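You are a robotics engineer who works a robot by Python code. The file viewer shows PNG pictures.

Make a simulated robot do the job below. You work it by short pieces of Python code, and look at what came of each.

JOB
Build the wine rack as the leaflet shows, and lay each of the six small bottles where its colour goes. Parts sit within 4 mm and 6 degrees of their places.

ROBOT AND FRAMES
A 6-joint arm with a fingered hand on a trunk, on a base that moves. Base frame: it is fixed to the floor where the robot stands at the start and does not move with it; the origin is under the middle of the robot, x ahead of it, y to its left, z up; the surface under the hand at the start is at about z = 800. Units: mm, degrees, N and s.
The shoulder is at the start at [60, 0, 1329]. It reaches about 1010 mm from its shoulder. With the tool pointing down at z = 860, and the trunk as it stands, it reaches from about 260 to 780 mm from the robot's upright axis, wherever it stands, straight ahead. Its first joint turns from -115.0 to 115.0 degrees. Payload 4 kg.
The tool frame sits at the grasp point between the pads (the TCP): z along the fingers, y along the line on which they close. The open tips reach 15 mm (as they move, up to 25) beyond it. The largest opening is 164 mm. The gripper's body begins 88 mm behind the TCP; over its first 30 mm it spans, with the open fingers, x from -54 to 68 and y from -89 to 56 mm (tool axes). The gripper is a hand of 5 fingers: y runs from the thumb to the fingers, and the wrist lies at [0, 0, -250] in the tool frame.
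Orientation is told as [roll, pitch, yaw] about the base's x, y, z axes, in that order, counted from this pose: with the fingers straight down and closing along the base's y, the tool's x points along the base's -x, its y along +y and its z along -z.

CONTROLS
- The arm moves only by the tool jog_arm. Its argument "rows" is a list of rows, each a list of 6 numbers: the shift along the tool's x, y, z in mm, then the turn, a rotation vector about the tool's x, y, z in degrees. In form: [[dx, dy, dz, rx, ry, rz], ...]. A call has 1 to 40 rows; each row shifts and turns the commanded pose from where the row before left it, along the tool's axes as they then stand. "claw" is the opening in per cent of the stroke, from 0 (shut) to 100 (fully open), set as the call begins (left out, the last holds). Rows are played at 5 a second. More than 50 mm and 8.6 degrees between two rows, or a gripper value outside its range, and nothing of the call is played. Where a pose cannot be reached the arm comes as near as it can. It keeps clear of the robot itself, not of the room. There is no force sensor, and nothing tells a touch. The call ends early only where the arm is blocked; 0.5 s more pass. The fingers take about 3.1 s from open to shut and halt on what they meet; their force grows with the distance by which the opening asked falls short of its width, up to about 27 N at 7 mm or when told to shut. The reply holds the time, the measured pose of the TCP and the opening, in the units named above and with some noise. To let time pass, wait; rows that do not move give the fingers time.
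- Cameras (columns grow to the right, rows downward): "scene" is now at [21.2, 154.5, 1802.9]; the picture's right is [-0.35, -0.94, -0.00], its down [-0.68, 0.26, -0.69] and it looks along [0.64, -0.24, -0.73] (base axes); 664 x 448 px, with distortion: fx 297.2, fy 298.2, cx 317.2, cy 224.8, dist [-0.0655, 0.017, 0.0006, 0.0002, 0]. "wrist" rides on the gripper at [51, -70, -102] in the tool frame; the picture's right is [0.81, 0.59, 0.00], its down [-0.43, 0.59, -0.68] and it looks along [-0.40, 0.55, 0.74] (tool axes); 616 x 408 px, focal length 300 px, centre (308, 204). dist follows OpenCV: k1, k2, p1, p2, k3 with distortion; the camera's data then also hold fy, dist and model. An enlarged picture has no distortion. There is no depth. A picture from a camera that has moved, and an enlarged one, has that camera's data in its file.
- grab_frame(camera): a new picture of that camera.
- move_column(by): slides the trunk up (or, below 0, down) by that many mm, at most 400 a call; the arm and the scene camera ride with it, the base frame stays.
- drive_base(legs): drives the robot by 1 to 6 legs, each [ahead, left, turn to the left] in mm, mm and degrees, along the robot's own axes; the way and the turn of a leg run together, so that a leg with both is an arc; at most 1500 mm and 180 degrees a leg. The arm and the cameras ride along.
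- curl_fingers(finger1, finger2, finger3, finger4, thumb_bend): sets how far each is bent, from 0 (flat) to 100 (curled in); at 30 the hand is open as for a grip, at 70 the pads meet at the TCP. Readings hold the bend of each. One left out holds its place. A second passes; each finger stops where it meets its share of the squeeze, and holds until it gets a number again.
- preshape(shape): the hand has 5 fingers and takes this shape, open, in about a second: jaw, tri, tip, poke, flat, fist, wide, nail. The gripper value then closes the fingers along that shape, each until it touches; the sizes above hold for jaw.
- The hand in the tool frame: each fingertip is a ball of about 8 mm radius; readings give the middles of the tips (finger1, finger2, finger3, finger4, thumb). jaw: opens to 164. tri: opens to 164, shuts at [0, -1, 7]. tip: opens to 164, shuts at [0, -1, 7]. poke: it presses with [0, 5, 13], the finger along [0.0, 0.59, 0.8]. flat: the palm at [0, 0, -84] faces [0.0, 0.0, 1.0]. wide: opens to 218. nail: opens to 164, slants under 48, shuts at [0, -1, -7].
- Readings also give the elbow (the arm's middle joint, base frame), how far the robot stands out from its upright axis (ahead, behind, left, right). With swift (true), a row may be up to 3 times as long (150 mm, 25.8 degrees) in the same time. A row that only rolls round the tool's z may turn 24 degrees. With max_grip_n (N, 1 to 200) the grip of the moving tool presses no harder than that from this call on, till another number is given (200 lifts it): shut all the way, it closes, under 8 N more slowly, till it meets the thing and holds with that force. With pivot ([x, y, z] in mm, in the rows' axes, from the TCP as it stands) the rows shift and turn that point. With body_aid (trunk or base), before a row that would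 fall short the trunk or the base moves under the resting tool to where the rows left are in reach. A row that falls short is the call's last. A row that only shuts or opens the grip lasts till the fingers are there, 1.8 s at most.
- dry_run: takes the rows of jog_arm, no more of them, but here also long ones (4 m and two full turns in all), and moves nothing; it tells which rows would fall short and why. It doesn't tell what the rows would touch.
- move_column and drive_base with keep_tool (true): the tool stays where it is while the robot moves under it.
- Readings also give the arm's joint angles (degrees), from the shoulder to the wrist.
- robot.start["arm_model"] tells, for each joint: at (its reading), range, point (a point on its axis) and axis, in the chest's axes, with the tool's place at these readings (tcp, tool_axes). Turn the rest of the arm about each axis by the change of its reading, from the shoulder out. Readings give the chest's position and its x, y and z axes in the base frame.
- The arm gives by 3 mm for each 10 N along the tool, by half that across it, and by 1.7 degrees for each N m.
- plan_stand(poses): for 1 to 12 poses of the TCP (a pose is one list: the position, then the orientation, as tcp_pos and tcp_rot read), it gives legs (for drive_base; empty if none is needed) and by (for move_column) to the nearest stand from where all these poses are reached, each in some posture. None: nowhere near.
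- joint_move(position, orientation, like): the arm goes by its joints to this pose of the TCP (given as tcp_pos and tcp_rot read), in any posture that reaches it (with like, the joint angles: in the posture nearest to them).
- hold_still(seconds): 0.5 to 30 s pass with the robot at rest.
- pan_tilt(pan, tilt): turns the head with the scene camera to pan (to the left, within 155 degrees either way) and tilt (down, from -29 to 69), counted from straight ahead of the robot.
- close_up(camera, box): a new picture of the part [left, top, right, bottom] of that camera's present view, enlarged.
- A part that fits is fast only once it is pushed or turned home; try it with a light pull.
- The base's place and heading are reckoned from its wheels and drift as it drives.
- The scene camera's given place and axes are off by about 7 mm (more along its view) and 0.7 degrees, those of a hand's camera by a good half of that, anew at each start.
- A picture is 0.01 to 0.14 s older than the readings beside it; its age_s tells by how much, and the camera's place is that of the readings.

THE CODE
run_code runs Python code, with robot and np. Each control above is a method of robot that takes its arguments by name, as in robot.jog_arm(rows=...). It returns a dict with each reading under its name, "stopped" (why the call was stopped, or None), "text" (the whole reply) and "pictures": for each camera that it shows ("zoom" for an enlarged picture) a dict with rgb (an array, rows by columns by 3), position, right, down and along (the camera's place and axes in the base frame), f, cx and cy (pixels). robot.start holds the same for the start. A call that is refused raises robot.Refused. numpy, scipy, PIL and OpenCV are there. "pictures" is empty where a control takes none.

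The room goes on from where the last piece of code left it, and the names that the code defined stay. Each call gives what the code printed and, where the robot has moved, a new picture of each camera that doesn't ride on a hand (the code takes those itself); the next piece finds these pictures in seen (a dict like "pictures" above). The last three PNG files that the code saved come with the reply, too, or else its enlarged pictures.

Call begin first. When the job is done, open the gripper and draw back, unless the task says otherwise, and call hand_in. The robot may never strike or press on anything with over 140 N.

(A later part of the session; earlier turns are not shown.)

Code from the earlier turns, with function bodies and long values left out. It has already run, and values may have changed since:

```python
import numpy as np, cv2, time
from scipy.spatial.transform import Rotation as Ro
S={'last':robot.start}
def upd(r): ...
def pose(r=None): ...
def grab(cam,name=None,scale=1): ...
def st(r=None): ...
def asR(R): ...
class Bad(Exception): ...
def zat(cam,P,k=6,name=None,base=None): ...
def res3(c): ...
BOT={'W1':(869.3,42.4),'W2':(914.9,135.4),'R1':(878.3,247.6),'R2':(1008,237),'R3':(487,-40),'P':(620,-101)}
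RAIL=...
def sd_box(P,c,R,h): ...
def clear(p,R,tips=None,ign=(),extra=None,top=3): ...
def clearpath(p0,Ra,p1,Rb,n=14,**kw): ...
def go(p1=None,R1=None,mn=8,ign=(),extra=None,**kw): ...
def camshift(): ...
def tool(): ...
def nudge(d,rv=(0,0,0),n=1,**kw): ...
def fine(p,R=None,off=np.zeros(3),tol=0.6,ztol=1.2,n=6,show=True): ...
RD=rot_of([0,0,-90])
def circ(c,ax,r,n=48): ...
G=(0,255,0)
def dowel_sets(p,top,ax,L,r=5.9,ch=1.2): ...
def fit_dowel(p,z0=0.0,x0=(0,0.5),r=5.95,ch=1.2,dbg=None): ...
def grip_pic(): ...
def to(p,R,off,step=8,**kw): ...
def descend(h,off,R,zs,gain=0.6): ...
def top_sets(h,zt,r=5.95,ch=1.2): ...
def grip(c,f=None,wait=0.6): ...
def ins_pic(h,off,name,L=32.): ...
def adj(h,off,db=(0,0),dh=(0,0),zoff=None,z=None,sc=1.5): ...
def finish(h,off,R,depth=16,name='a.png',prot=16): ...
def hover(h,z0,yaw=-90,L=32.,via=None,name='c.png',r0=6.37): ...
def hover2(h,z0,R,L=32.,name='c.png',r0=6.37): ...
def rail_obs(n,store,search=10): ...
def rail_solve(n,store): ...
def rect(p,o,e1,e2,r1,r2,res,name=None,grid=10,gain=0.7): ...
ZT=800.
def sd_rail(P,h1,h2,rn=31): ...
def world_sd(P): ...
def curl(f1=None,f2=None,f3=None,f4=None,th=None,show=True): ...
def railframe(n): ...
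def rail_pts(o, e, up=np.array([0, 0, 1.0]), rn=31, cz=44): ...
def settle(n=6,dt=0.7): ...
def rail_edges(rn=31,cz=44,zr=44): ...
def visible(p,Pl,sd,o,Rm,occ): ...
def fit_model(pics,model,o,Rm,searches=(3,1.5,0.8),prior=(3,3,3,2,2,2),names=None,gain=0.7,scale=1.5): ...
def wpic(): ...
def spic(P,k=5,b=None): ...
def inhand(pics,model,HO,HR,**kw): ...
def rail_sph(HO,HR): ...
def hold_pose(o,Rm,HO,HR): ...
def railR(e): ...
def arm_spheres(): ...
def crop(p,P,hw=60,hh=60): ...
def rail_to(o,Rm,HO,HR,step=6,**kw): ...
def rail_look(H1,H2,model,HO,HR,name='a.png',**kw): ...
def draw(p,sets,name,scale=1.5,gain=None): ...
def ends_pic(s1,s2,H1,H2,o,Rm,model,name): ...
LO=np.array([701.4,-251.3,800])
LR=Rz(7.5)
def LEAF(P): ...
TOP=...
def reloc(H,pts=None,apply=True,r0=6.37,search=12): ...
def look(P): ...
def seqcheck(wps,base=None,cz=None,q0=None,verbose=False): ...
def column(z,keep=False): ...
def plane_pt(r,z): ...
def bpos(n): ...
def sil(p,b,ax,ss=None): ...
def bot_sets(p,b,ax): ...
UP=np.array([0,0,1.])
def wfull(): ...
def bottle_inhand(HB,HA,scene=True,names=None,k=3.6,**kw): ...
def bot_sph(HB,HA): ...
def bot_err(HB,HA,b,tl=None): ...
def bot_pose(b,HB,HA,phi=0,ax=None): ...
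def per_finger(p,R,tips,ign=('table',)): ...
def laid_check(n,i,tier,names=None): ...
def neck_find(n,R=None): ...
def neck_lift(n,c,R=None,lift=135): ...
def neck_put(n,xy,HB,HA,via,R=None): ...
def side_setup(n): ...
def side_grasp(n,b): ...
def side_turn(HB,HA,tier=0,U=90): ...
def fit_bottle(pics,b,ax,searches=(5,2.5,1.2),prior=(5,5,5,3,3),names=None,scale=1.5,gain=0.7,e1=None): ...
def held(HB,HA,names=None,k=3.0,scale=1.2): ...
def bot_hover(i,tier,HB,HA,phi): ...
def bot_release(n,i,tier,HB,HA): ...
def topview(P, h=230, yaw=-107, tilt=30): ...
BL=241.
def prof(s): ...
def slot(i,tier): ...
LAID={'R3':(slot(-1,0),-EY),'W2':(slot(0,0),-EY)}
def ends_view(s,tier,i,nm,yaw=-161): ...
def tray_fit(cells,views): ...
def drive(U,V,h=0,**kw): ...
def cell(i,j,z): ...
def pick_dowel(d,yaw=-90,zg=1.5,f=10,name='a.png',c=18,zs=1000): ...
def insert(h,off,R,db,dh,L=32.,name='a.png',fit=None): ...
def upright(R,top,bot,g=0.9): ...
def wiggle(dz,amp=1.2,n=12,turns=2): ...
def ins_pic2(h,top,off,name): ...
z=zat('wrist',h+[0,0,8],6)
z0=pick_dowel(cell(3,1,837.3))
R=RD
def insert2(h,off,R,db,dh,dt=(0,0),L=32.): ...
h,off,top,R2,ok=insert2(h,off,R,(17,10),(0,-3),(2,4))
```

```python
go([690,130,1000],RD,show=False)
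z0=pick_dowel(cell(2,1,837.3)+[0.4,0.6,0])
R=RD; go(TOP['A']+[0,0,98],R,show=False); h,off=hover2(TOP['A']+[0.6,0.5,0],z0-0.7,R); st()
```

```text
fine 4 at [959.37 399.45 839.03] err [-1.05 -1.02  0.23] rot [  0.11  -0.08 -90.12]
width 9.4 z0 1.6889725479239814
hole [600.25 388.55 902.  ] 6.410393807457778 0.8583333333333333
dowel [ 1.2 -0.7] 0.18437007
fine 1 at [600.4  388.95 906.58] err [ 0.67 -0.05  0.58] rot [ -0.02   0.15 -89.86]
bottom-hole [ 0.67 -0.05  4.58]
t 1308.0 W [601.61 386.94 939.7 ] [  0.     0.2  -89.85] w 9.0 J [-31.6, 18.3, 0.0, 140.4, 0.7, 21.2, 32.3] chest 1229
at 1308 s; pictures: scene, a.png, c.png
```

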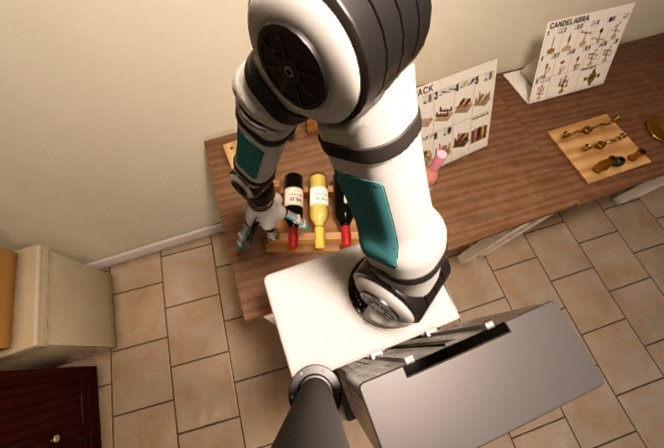

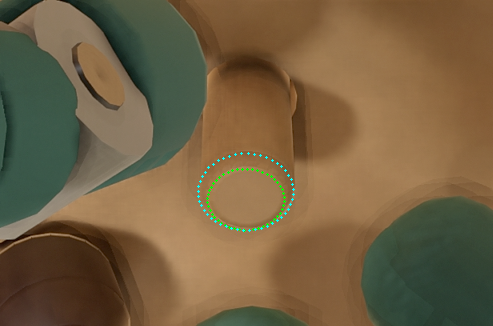

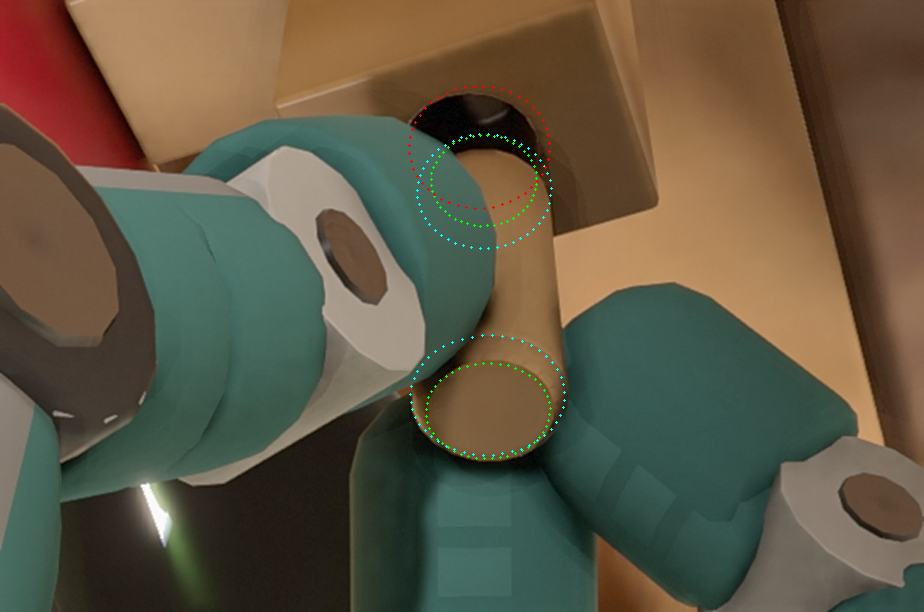

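```python
h,off,top,R2,ok=insert2(h,off,R,(-2,14),(-12,9),(1,3))
if ok: finish(h,off,R2,depth=14.5,name='b.png')
```

```text
off [ 1.39 -0.81  0.99] h [599.73 389.   902.  ]
off [ 0.5  -0.02 32.99] h [599.85 387.57 902.  ]
tilt 2.135587274717945
fine 1 at [599.88 388.53 903.01] err [0.09 0.24 0.21] rot [ -1.2    1.15 -90.12]
  dz -5.5 bottom-hole [ 0.36 -1.05 -6.21] w 10.3
bottom-hole [ 0.36 -1.05 -6.21]
slip 0.08 depth -6.21
  dz -10.5 bottom-hole [-0.93  1.86 -9.25] w 9.5
  dz -13.5 bottom-hole [ -0.47   0.56 -13.68] w 10.3
  dz -16.0 bottom-hole [ -0.3    0.36 -15.04] w 10.3
at 1321 s; pictures: scene, a.png, b.png
```

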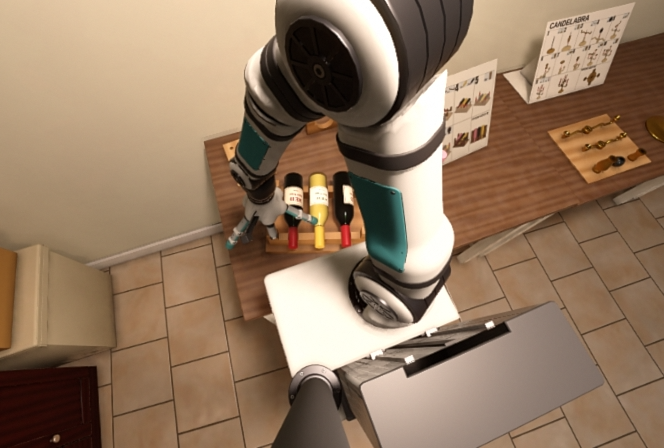

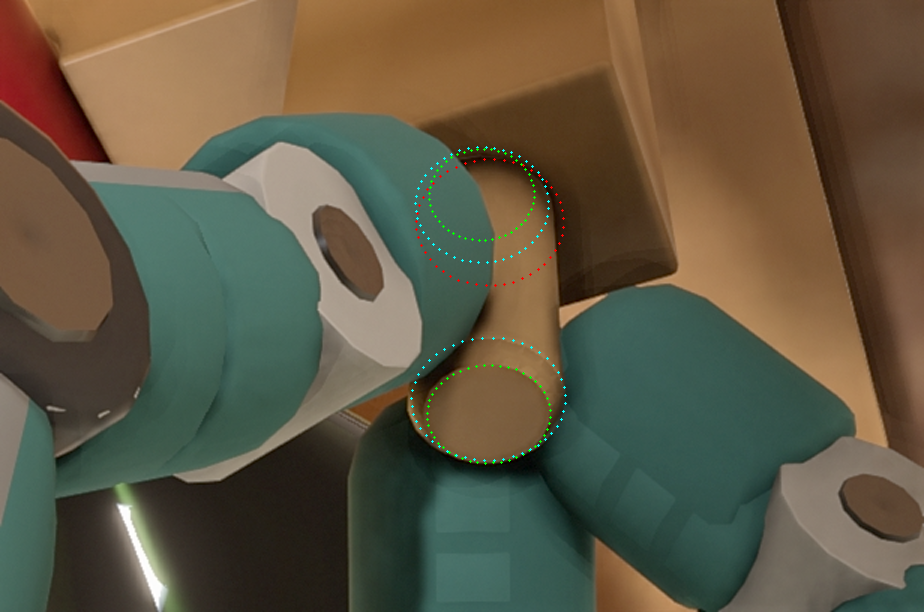

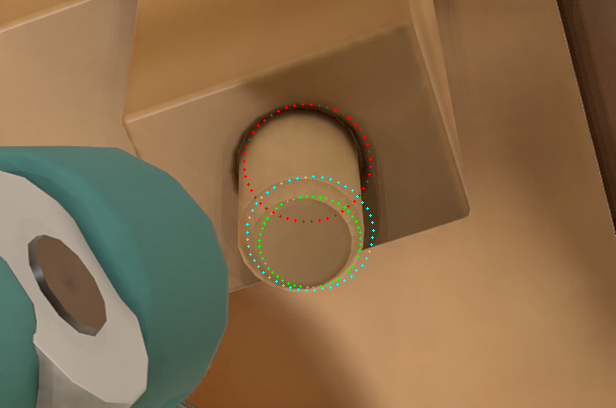

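```python
go([620,385,1000],RD,show=False)
z0=pick_dowel(cell(1,1,837.3)+[0.4,0.5,0])
go([720,270,1000],RD,show=False); drive(115,200,0)
R=RD; go(TOP['D']+[0,0,98],R,show=False); h,off=hover2(TOP['D']+[1,0,0],z0-0.7,R); st()
```

```text
fine 1 at [916.08 395.5  838.44] err [ 0.03 -0.4  -0.36] rot [ -0.18  -0.01 -89.72]
width 8.4 z0 1.256615099051828
base [115.36 200.17  -0.07]
hole [520.87 130.12 902.  ] 6.311463175877184 0.9333333333333333
dowel [-0.9 -0.2] 0.19275069
fine 2 at [520.69 130.4  905.62] err [ 0.21 -0.05 -0.38] rot [  0.1   -0.19 -89.77]
bottom-hole [ 0.21 -0.05  3.62]
t 1349.1 W [520.85 131.41 938.2 ] [  0.1   -0.2  -89.85] w 8.7 J [11.2, 20.5, 0.0, 136.7, -0.1, 22.6, -11.4] chest 1229
at 1349 s; pictures: scene, a.png, c.png
```

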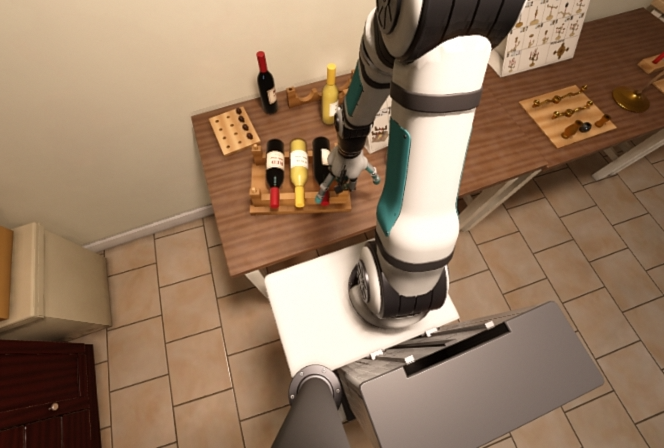

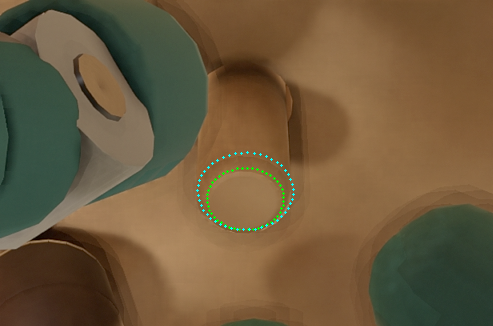

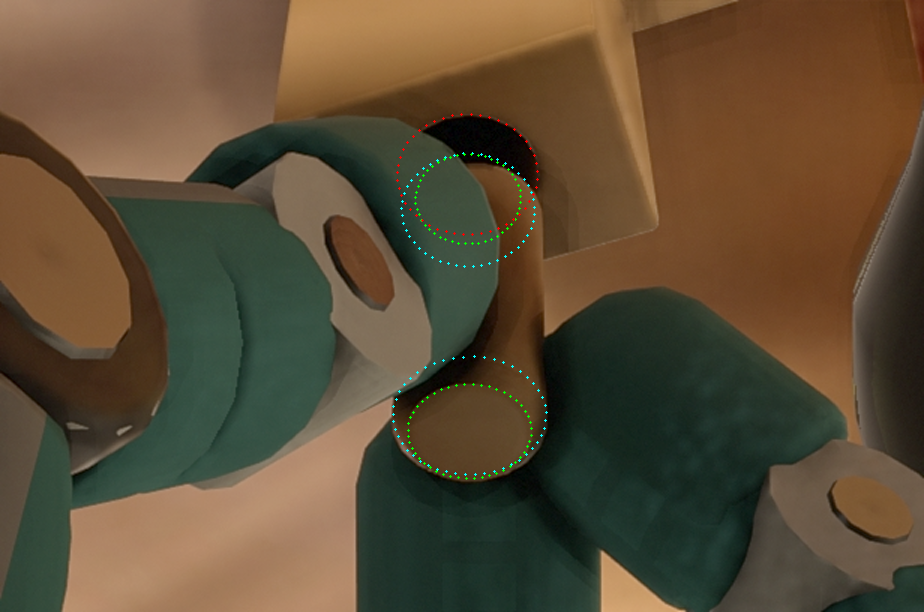

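```python
h,off,top,R2,ok=insert2(h,off,R,(6,9),(0,0),(0,3))
if ok: finish(h,off,R2,depth=14,name='b.png')
```

```text
off [-0.78 -0.36  0.56] h [520.48 130.45 902.  ]
off [-0.73  0.49 32.56] h [520.48 130.45 902.  ]
tilt 1.5136301421976541
fine 3 at [520.44 130.48 902.9 ] err [-0.05  0.03  0.1 ] rot [ -1.3   -0.19 -89.99]
  dz -5.5 bottom-hole [ 1.03 -0.31 -4.93] w 8.6
bottom-hole [ 1.03 -0.31 -4.93]
slip 0.08 depth -4.93
  dz -10 bottom-hole [  0.3   -0.64 -10.06] w 8.6
  dz -13 bottom-hole [  0.27   0.74 -12.31] w 8.6
  dz -15.5 bottom-hole [  0.01   0.33 -15.39] w 8.7
at 1362 s; pictures: scene, a.png, b.png
```

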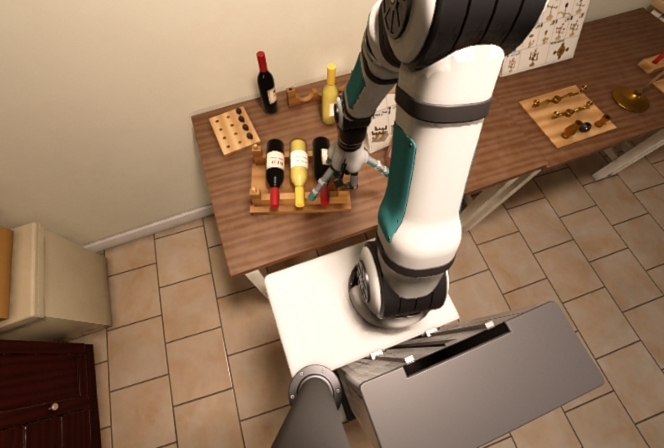

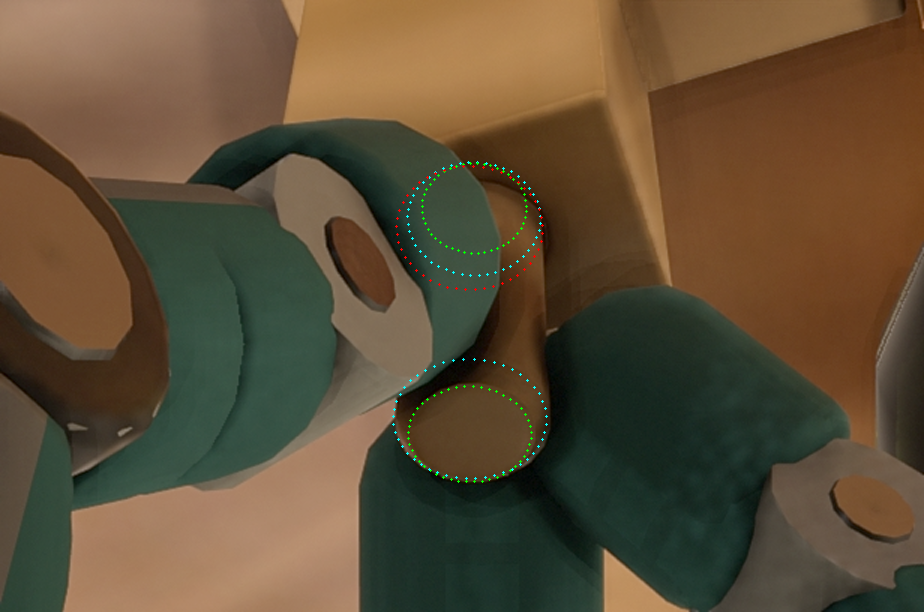

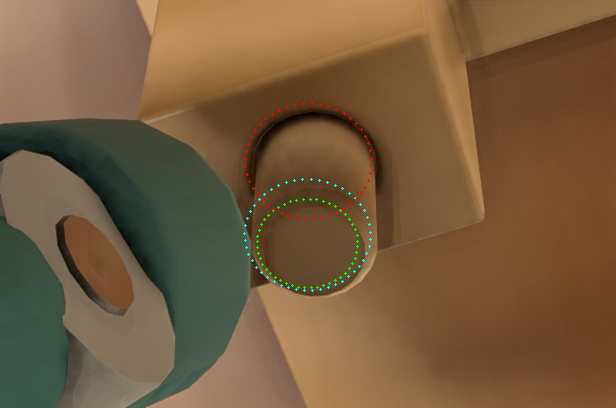

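```python
go([560,170,1010],RD,show=False); go([640,130,1150],RD,show=False); column(1360)
drive(225,205,0); go([760,60,1250],RD,show=False)
look([1100,800,100]); z=zat('scene',[1100,800,50],3,'a.png'); WZ=z
rect(z,[0,0,0],[0,-1,0],[1,0,0],(-900,-700),(1040,1260),0.5,'a.png',20)
look([660,237,900]); grab('scene')
grip(100,None,1.0)
RA={};RB={}
for k,(p,o) in enumerate([([900,60,1200],[0,0,-70]),([940,40,1200],[0,0,-140]),([930,-100,1200],[0,0,-100]),([930,-130,1200],[0,0,-10])]):
    try: go(p,o,show=False); rail_obs('S2',RA,12); rail_obs('L2',RB,12); grab('wrist',{1:'b.png',2:'c.png'}.get(k),1.3)
    except Bad as ex: print(ex)
rail_solve('S2',RA); rail_solve('L2',RB)
```

```text
base [226.34 206.38   0.06]
   S2 0 [945.77  23.64 881.  ] 6.35 1.0
   L2 0 [990.55 150.92 881.  ] 6.4 0.9583333333333334
   L2 1 [ 999.46 -118.56  881.  ] 6.42 0.9916666666666667
   S2 0 [947.08  23.06 881.  ] 6.38 0.9083333333333333
   S2 1 [ 952.82 -246.92  881.  ] 6.42 1.0
   L2 1 [1000.92 -119.37  881.  ] 6.43 0.9833333333333333
   S2 1 [ 952.46 -246.06  881.  ] 6.44 0.9916666666666667
   L2 1 [1000.44 -118.65  881.  ] 6.37 0.9666666666666667
   S2 0 [945.78  23.68 881.  ] 6.39 0.9833333333333333
   L2 0 [990.56 150.92 881.  ] 6.4 1.0
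   L2 1 [ 999.79 -118.66  881.  ] 6.39 0.975
S2 0 [946.23  23.46 880.99] [0.46 0.93 0.49]
S2 1 [ 952.49 -245.57  882.3 ] [0.3 0.3]
L2 0 [990.56 150.93 880.99] [0.01 0.01]
L2 1 [1000.18 -118.79  881.  ] [0.66 0.86 0.3  0.39]
at 1390 s; pictures: scene, a.png, b.png, c.png
```

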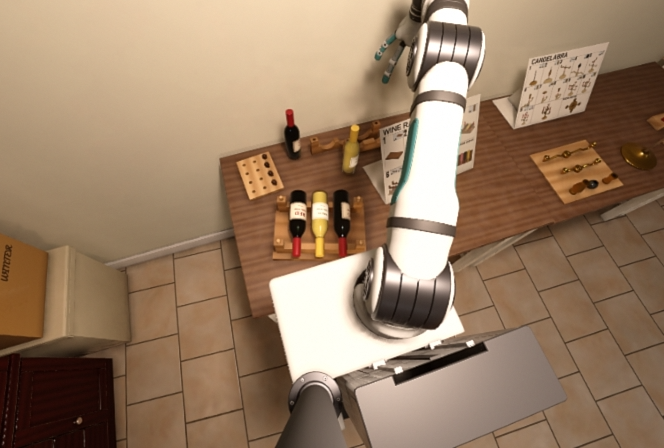

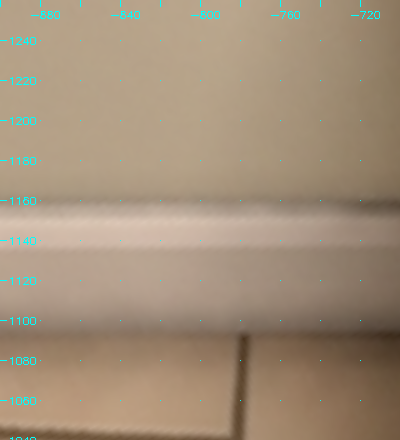

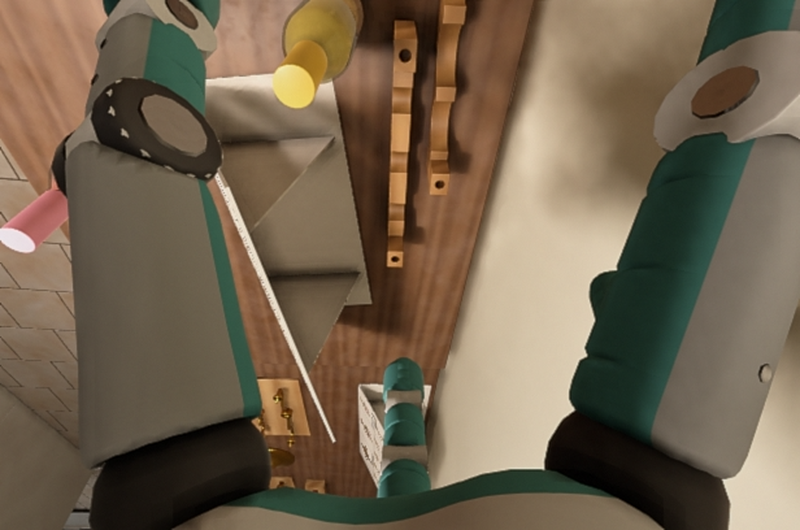

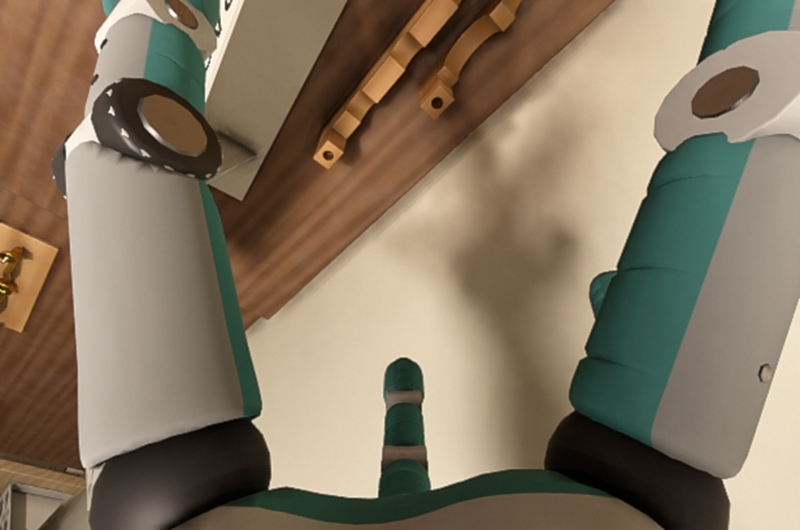

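```python
RAIL['S2']=[np.array([946.2,23.5,881.]),np.array([952.6,-246.4,881.])]; RAIL['L2']=[np.array([990.6,151,881.]),np.array([1000.2,-118.8,881.])]
_ws=world_sd
def world_sd(P):
    o=_ws(P); o['wall']=1100-P[:,0]
    if S.get('dow',True): o['dowels']=np.min([np.hypot(np.hypot(P[:,0]-t[0],P[:,1]-t[1]),np.maximum(P[:,2]-912,0))-6 for t in TOP.values()],axis=0)
    return o
go([900,0,1200],RD,show=False); upd(robot.preshape(shape='jaw')); grip(38,200,0.5)
def neck_find(n,R=None):
    top=np.array([BOT[n][0],BOT[n][1],ZT+BL]); R=RD if R is None else R
    go(top+[0,0,110],R,show=False); go(top+[0,0,45],R,show=False); upd(robot.hold_still(seconds=0.5))
    z=zat('wrist',top,2.2); z['occ']=arm_spheres(); b,a=fit_bottle([z,wfull()],bpos(n),UP,prior=(4,4,0.02,0.01,0.01),names=['a.png'],scale=1); print(b)
    if np.linalg.norm(b[:2]-bpos(n)[:2])>6: raise Bad('bottle off')
    return np.array([b[0],b[1],ZT+BL])
c=neck_find('R2')
```

```text
bottle fit d [ 2.34  1.93 -0.    0.    0.  ] n [146, 242] inl 0.8
[1005.65  235.09  800.  ]
at 1402 s; pictures: scene, a.png
```

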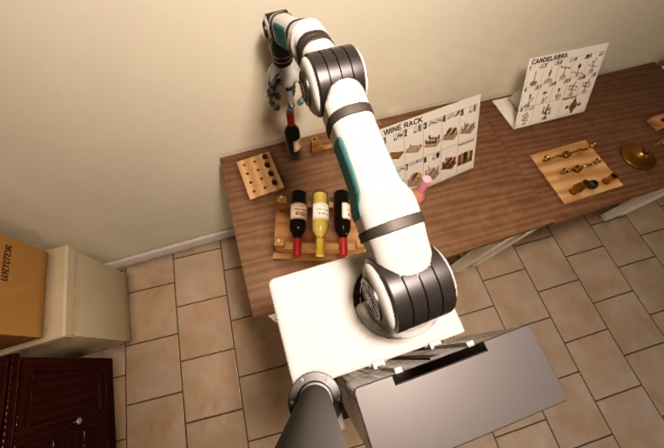

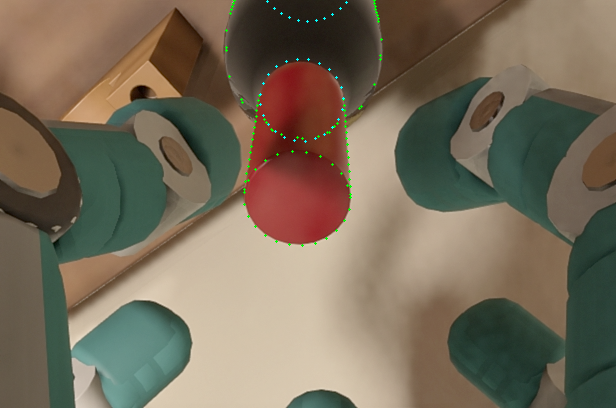

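```python
print(seqcheck([pose(),(c+[0,0,-24],RD),(c+[0,0,126],RD),([650,170,1167],RD),([510,-20,1167],RD),([490,-400,1167],RD),([490,-400,1015],RD)],q0=np.array(S['last']['joint angles'])))
def neck_put(n,xy,HB,HA,via,R=None):
    EXB=bot_sph(HB,HA); z=pose()[0][2]
    for v in via: go([v[0],v[1],z],R,extra=EXB,step=20,mn=15,show=False)
    R=pose()[1] if R is None else asR(R)
    go([xy[0],xy[1],z],R,extra=EXB,step=20,mn=15,show=False); go([xy[0],xy[1],ZT+HB[2]+25],R,extra=EXB,step=12,show=False); upd(robot.hold_still(seconds=0.5))
    HB2,HA=bottle_inhand(HB,HA,scene=False,prior=(1,1,3,1,1)); HB=np.array([HB2[0],HB2[1],HB[2]])
    a=R@HA; R=Ro.from_rotvec(np.cross(a,UP)*0.5).as_matrix()@R; g=np.array([xy[0],xy[1],ZT])
    to(g+[0,0,10],R,HB,step=5,tol=1.5,n=1,show=False); descend(g,HB,None,[5,1.5,-1.5],0.0)
    t,Rt=tool(); b=t+Rt@HB; grip(42,None,0.8); nudge([0,0,70],n=5); BOT[n]=(b[0],b[1])
    z=zat('wrist',bpos(n)+[0,0,BL],2.2); z['occ']=arm_spheres(); b,a=fit_bottle([z,wfull()],bpos(n),UP,prior=(4,4,0.02,0.01,0.01),names=['b.png'],scale=0.8); print(b); BOT[n]=(b[0],b[1]); nudge([0,0,70],n=3)
HB,HA=neck_lift('R2',c,lift=150)
neck_put('R2',(490,-400),HB,HA,[(900,220),(650,170),(510,-20),(490,-150)],RD)
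go([520,-30,1160],RD,show=False); go([700,130,1160],RD,show=False); c=neck_find('W1')
```

```text
[15.3, 9.1, 13.0, 4.4, 8.8, 22.6]
fine 1 at [1005.04  235.41 1018.19] err [-0.61  0.32  1.19] rot [  0.     0.22 -89.76]
21.1 [[15.2, -6.0, 5.4], [11.0, 14.8, 5.6], [-12.0, 16.1, 6.7], [-17.6, -6.3, 7.1], [0.4, -17.4, 5.4]]
t 1414.8 W [1007.65  235.   1168.7 ] [ -0.     0.3  -90.35] w 21.5 J [-2.2, 58.9, 0.0, 48.9, 0.2, 72.0, 2.5] chest 1359
bottle fit d [-1.79  0.9  -1.47  0.19  0.35] n [177] inl 0.82
  in tool: c95 [ -2.34   2.43 124.11] ax [  0.31  -0.33 -57.3 ] world b [ 499.63 -402.85  825.11] ax [-0.59  0.19 57.3 ]
  dz 5 bottom-hole [-0.34  1.07  4.87] w 20.8
  dz 1.5 bottom-hole [ 0.34 -0.99  2.25] w 20.6
  dz -1.5 bottom-hole [ 0.57 -1.11 -0.5 ] w 20.6
bottle fit d [ 2.83 -3.21 -0.01  0.01 -0.  ] n [136, 226] inl 0.75
[ 487.76 -397.9   799.99]
bottle fit d [0.85 0.29 0.   0.   0.  ] n [148, 226] inl 0.84
[868.45  42.11 800.  ]
at 1452 s; pictures: scene, b.png, a.png
```

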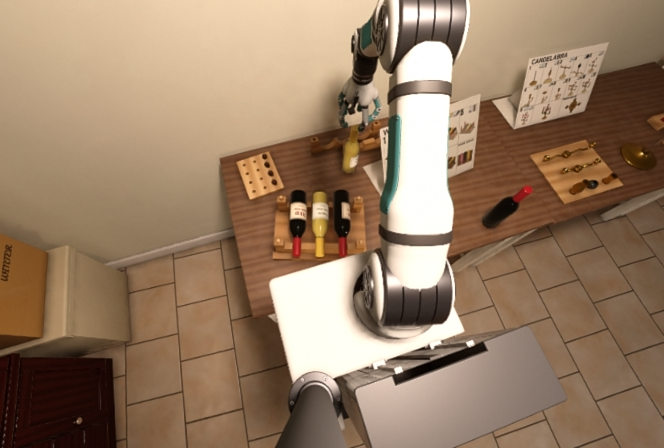

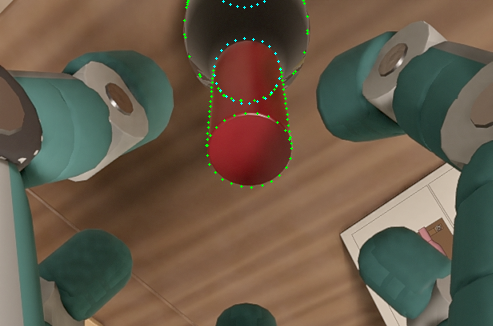

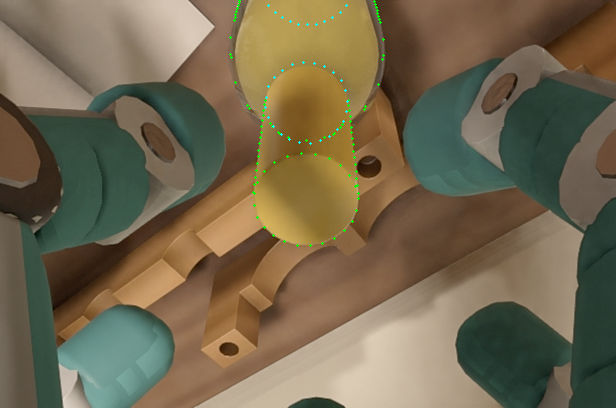

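```python
print(st() if 'st' in globals() else None)
print(BOT); print(LAID); print(RAIL); print(S)
import inspect
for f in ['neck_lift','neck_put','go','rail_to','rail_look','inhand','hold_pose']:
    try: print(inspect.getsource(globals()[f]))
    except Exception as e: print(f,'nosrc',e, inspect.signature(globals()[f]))
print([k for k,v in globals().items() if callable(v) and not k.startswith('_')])
```

```text
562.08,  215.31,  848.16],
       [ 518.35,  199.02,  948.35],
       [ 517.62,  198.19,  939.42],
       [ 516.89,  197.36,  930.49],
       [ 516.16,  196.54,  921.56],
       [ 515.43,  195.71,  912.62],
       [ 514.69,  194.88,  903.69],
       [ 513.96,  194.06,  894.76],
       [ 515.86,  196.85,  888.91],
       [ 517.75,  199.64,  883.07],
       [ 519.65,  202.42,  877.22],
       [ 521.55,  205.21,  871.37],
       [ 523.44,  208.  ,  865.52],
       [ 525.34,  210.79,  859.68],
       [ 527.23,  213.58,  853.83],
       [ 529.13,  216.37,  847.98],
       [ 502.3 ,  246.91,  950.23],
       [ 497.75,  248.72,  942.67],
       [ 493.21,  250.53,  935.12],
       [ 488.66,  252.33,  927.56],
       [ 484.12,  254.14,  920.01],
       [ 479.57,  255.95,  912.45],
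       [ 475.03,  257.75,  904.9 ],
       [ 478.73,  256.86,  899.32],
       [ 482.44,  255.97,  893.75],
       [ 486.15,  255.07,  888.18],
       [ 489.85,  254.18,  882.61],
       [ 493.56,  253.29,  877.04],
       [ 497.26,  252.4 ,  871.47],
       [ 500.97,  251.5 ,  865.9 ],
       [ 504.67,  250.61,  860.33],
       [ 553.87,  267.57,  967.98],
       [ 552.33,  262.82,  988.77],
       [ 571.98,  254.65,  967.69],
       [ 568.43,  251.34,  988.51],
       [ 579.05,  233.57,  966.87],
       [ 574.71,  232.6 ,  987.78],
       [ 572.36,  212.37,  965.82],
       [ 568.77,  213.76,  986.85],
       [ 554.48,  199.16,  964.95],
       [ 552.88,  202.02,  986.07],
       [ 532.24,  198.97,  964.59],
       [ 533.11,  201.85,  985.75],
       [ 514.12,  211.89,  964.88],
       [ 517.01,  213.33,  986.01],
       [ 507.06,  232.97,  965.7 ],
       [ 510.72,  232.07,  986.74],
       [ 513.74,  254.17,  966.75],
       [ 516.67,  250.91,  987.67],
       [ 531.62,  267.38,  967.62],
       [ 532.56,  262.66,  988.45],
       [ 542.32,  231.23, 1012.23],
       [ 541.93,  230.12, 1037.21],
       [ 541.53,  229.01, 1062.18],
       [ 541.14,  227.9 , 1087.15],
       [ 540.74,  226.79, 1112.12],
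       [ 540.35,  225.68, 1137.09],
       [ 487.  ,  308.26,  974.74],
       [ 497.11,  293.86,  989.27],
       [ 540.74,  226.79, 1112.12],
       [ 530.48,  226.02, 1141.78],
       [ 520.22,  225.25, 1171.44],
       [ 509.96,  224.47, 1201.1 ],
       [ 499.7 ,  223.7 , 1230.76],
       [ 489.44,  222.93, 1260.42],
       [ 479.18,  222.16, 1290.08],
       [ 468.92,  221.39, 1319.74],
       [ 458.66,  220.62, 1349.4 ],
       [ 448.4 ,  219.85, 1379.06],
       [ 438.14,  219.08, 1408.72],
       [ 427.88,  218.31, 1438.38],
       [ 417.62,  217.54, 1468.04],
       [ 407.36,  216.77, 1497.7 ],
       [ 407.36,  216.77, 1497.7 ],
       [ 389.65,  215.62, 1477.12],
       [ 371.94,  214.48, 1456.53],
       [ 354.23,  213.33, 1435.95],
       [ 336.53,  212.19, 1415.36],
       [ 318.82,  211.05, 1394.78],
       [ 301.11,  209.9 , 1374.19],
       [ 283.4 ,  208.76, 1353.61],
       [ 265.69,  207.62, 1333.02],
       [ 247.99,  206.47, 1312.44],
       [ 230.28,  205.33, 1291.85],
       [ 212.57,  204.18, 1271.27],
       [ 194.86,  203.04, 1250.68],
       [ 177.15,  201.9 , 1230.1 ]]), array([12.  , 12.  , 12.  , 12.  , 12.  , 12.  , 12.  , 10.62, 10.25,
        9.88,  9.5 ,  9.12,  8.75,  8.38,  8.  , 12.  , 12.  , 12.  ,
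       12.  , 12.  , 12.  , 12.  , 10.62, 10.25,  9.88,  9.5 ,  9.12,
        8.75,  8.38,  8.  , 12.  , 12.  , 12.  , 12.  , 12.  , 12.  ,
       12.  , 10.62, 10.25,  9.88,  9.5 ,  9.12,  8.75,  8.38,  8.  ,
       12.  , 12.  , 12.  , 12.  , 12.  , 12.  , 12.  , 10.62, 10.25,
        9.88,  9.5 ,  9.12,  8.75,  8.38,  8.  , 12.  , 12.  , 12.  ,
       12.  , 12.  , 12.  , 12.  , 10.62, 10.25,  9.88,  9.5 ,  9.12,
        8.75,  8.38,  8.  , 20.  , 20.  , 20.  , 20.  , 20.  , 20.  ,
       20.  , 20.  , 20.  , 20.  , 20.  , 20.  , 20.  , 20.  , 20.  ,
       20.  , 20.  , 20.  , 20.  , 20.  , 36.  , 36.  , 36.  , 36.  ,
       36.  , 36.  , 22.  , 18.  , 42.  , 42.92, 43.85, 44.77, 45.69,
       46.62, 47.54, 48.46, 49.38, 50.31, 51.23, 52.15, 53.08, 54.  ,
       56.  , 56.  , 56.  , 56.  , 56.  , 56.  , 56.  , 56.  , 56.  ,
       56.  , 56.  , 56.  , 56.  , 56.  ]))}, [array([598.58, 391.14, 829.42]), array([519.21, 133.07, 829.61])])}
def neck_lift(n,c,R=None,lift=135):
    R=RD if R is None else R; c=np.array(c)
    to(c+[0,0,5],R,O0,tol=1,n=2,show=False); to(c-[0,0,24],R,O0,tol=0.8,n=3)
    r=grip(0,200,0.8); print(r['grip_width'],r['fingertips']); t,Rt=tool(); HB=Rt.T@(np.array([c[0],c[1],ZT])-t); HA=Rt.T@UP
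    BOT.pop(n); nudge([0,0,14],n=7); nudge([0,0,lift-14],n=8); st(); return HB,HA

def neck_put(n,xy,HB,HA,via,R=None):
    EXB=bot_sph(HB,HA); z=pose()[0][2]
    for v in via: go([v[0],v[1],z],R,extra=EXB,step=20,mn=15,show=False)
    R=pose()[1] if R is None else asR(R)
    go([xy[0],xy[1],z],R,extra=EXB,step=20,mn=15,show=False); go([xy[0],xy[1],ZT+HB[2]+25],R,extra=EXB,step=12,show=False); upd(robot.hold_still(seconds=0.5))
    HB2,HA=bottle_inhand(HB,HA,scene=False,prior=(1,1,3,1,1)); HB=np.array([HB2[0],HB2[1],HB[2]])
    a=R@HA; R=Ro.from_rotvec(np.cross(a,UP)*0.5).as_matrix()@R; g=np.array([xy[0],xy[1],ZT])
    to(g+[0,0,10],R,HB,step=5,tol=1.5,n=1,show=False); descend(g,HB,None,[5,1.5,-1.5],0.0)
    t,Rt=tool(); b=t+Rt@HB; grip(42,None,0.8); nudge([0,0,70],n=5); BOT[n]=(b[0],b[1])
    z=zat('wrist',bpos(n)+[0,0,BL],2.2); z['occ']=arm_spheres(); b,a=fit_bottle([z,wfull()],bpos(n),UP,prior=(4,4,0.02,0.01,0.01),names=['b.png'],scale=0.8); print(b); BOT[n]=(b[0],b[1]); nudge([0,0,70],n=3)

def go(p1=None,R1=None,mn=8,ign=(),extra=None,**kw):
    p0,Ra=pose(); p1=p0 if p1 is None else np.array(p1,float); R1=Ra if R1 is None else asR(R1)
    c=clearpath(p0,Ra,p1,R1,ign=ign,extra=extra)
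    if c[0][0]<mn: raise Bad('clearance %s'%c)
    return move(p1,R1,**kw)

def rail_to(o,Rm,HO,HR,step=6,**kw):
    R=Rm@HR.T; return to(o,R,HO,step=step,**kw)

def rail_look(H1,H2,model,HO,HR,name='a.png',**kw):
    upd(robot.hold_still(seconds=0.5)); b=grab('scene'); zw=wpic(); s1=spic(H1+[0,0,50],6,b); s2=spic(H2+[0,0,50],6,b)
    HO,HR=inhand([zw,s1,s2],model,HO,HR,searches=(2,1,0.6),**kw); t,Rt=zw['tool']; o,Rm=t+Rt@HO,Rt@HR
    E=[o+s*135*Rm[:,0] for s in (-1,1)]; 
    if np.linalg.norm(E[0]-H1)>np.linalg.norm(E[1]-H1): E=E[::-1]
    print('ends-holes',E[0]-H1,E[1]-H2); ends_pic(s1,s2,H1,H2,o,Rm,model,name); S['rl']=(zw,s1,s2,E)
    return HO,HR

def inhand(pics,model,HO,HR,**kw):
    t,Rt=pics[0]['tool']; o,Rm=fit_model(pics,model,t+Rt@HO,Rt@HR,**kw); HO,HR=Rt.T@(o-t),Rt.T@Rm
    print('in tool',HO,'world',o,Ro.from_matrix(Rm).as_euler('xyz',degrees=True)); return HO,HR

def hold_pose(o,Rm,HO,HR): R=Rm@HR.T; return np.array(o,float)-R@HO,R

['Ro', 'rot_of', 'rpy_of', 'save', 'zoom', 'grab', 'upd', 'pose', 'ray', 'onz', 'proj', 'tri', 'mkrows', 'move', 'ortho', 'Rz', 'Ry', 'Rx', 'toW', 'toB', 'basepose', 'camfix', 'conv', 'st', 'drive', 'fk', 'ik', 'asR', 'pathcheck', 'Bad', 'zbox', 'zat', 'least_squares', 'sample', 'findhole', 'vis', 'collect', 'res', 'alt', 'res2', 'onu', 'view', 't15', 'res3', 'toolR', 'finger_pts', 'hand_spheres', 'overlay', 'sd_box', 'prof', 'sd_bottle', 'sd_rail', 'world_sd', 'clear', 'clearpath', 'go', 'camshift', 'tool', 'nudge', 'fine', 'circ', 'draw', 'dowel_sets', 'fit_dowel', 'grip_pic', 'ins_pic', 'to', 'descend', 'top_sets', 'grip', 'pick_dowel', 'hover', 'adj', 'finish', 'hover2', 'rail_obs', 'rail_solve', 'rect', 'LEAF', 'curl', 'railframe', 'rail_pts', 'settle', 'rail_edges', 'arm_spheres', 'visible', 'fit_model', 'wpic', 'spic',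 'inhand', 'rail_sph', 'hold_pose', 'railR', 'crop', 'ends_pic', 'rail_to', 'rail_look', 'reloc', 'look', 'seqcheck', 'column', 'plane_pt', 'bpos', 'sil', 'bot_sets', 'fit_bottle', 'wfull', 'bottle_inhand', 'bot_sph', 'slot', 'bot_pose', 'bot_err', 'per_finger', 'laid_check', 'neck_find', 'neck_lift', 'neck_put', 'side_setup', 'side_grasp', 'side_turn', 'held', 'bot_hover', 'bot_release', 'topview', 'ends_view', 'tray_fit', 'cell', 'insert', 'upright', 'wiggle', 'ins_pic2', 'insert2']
at 1452 s; pictures: none, as the robot has not moved
```

```python
st(); print(c)
HB,HA=neck_lift('W1',c,lift=150); print(HB,HA)
```

```text
t 1452.1 W [ 870.94   43.33 1089.1 ] [ -0.1    0.1  -90.05] w 68.3 J [15.6, 45.5, 0.0, 86.0, 0.1, 48.6, -15.7] chest 1360
[ 868.45   42.11 1041.  ]
fine 3 at [ 866.92   41.88 1015.79] err [-1.53 -0.23 -1.21] rot [  0.13   0.   -89.92]
20.5 [[14.1, -5.4, 5.8], [10.6, 15.9, 5.6], [-13.6, 18.1, 6.7], [-18.5, -6.2, 5.7], [0.3, -14.9, 6.1]]
t 1465.1 W [ 867.05   43.24 1168.  ] [  0.1   -0.   -89.95] w 20.5 J [15.7, 37.7, 0.0, 86.4, 0.1, 55.7, -15.7] chest 1359
[ -0.84   1.38 215.42] [ 0.  0. -1.]
at 1465 s; pictures: scene
```

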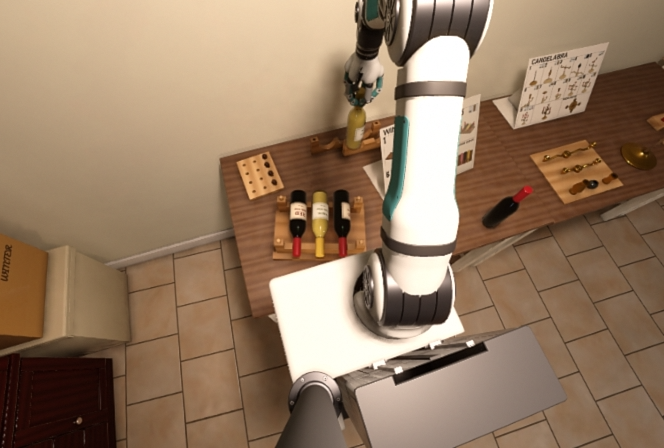

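```python
neck_put('W1',(490,-230),HB,HA,[(800,150),(650,170),(510,-20),(490,-150)],RD); st(); print(BOT)
```

```text
bottle fit d [-0.08  2.26 -0.34  0.34 -0.34] n [177] inl 0.82
  in tool: c95 [ -3.06   1.66 120.76] ax [  0.35   0.47 -57.3 ] world b [ 490.33 -235.58  825.43] ax [ 0.4   0.16 57.3 ]
  dz 5 bottom-hole [ 0.45 -2.06  5.1 ] w 20.1
  dz 1.5 bottom-hole [ 0.27 -1.47  1.75] w 20.1
  dz -1.5 bottom-hole [-0.34 -0.76  0.41] w 20.0
bottle fit d [-0.18 -0.64 -0.    0.01 -0.  ] n [132, 242] inl 0.91
[ 489.85 -230.14  800.  ]
t 1490.4 W [ 486.55 -227.87 1155.5 ] [  0.2    0.1  -90.05] w 69.1 J [65.0, 22.3, 0.0, 114.0, 0.2, 43.6, -65.1] chest 1357
{'P': (615, -102.4), 'R2': (np.float64(487.7647960756564), np.float64(-397.89948545572526)), 'W1': (np.float64(489.84507502725415), np.float64(-230.13635850735517))}
at 1490 s; pictures: scene, b.png
```

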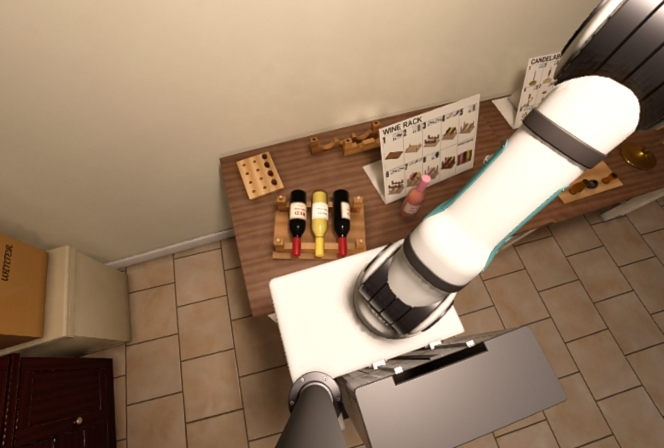

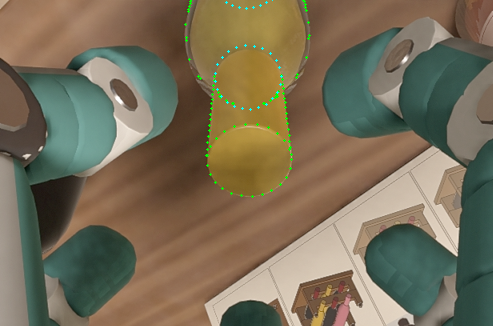

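```python
go([520,-100,1200],RD,show=False); go([700,150,1150],RD,show=False); st()
look([950,0,830]); upd(robot.hold_still(seconds=0.5))
b=grab('scene'); z=zat('scene',np.array([960,0,840.]),3.5,None,b)
sets=[]
for n,rn in (('L2',31),('S2',14.5)):
    o,e=railframe(n); sets.append((rail_pts(o,e,rn=rn),G))
draw(z,sets,'a.png',scale=1.5)
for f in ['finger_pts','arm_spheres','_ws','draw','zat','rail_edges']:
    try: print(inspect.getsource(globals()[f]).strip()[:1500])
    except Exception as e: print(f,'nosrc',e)
print(LO,LR)
```

```text
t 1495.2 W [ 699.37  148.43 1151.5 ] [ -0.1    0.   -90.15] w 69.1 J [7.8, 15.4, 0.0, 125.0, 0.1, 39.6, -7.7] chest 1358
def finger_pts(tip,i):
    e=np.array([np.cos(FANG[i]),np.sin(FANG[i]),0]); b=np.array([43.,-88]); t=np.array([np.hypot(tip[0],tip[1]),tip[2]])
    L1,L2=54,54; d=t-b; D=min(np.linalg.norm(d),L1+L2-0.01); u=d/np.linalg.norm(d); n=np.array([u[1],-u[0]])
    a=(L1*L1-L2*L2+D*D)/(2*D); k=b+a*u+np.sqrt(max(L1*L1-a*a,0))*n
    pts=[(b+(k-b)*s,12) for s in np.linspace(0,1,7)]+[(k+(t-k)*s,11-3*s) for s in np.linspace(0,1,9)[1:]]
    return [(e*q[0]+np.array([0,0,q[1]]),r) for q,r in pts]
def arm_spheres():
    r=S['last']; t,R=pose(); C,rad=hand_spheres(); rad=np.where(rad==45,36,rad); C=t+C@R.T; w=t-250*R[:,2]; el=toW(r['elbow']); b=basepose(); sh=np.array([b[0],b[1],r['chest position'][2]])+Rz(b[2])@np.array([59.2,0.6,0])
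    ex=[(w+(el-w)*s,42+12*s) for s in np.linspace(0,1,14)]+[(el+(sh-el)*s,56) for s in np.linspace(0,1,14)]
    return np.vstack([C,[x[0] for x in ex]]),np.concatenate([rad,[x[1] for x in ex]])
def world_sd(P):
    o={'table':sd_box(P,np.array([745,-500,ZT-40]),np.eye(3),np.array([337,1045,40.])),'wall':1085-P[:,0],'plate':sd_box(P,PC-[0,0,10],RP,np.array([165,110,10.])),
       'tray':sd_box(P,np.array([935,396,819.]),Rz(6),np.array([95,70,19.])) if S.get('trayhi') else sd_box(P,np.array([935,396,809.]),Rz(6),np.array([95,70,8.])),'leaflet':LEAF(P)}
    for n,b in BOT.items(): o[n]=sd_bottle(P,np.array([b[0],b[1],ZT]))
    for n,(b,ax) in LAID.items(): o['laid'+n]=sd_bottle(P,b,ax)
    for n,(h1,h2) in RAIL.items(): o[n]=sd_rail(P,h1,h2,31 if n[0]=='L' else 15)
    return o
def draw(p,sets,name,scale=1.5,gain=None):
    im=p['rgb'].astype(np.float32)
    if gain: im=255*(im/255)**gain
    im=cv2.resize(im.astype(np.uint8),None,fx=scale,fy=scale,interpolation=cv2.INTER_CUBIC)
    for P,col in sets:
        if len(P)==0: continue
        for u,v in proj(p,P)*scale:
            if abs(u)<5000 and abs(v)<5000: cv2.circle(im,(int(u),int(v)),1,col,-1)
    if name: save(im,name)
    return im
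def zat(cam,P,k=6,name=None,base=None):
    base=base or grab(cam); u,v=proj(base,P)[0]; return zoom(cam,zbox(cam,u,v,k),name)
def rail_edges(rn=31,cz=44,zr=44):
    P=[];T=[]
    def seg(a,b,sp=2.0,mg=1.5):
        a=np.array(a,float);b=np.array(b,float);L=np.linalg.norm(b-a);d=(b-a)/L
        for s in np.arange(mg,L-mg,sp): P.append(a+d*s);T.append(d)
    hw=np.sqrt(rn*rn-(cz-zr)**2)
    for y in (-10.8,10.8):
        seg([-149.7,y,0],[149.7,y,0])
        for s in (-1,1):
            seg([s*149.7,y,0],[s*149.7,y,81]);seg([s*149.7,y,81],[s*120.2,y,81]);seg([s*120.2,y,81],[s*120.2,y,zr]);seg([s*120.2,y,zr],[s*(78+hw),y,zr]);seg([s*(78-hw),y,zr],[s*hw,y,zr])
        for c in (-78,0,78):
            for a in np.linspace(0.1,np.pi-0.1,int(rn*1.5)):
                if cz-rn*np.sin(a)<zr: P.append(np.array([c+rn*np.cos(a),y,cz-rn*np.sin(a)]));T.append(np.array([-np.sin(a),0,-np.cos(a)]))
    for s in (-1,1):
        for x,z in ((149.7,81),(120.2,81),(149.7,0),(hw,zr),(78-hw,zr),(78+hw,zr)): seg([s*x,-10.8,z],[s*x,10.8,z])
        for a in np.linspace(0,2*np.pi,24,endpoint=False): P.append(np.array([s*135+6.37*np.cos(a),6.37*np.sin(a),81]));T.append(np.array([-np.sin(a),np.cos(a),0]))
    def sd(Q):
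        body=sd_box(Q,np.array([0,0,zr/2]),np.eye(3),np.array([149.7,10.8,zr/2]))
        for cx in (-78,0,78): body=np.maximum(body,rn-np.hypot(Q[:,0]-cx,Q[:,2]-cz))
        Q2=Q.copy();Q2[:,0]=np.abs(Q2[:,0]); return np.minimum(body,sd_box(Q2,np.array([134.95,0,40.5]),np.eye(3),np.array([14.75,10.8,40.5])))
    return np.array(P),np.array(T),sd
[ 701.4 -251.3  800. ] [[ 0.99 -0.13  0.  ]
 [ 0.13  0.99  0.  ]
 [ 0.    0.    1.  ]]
at 1497 s; pictures: scene, a.png
```

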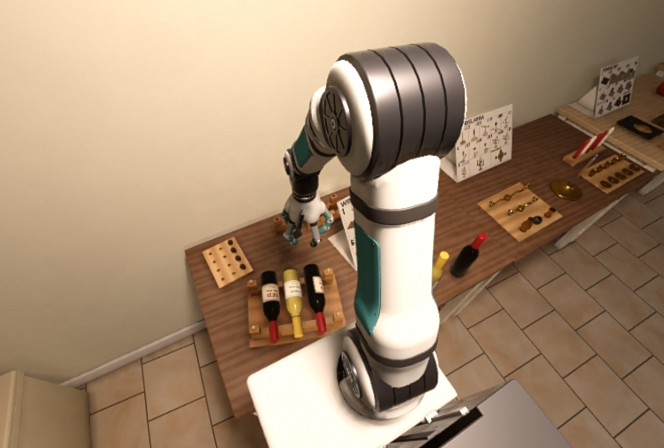

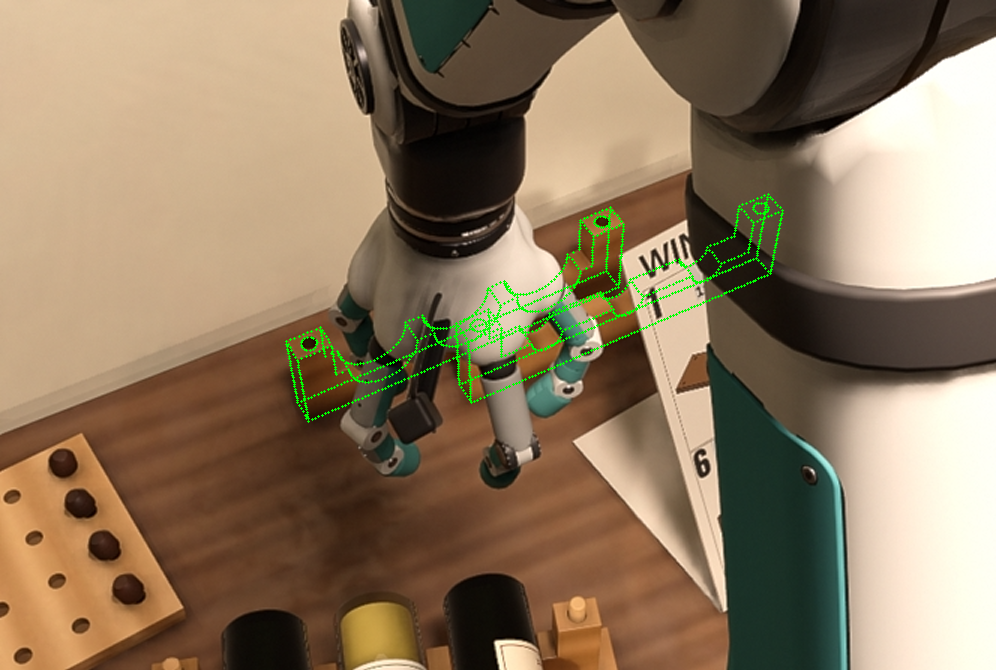

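```python
go([860,150,1100],RD,show=False); column(1240,True)
go([975,151,990],RD); 
sto={}; rail_obs('L2',sto); rail_obs('S2',{})
z=grab('wrist'); sets=[]
for n,rn in (('L2',31),('S2',14.5)):
    o,e=railframe(n); sets.append((rail_pts(o,e,rn=rn),G))
draw(z,sets,'a.png',scale=1.8,gain=0.7)
print(S['last']['fingertips'])
```

```text
t 1502.6 W [974.42 149.04 987.7 ] [ -0.1    0.   -89.65] w 69.1 J [4.8, 57.4, 0.0, 61.6, 0.0, 60.9, -5.1] chest 1244
   L2 0 [990.71 150.8  881.  ] 6.45 0.9
[[40.7, -13.2, 7.3], [25.0, 34.8, 5.6], [-25.3, 33.8, 6.7], [-41.1, -13.4, 7.4], [0.1, -43.4, 7.1]]
at 1504 s; pictures: scene, a.png
```

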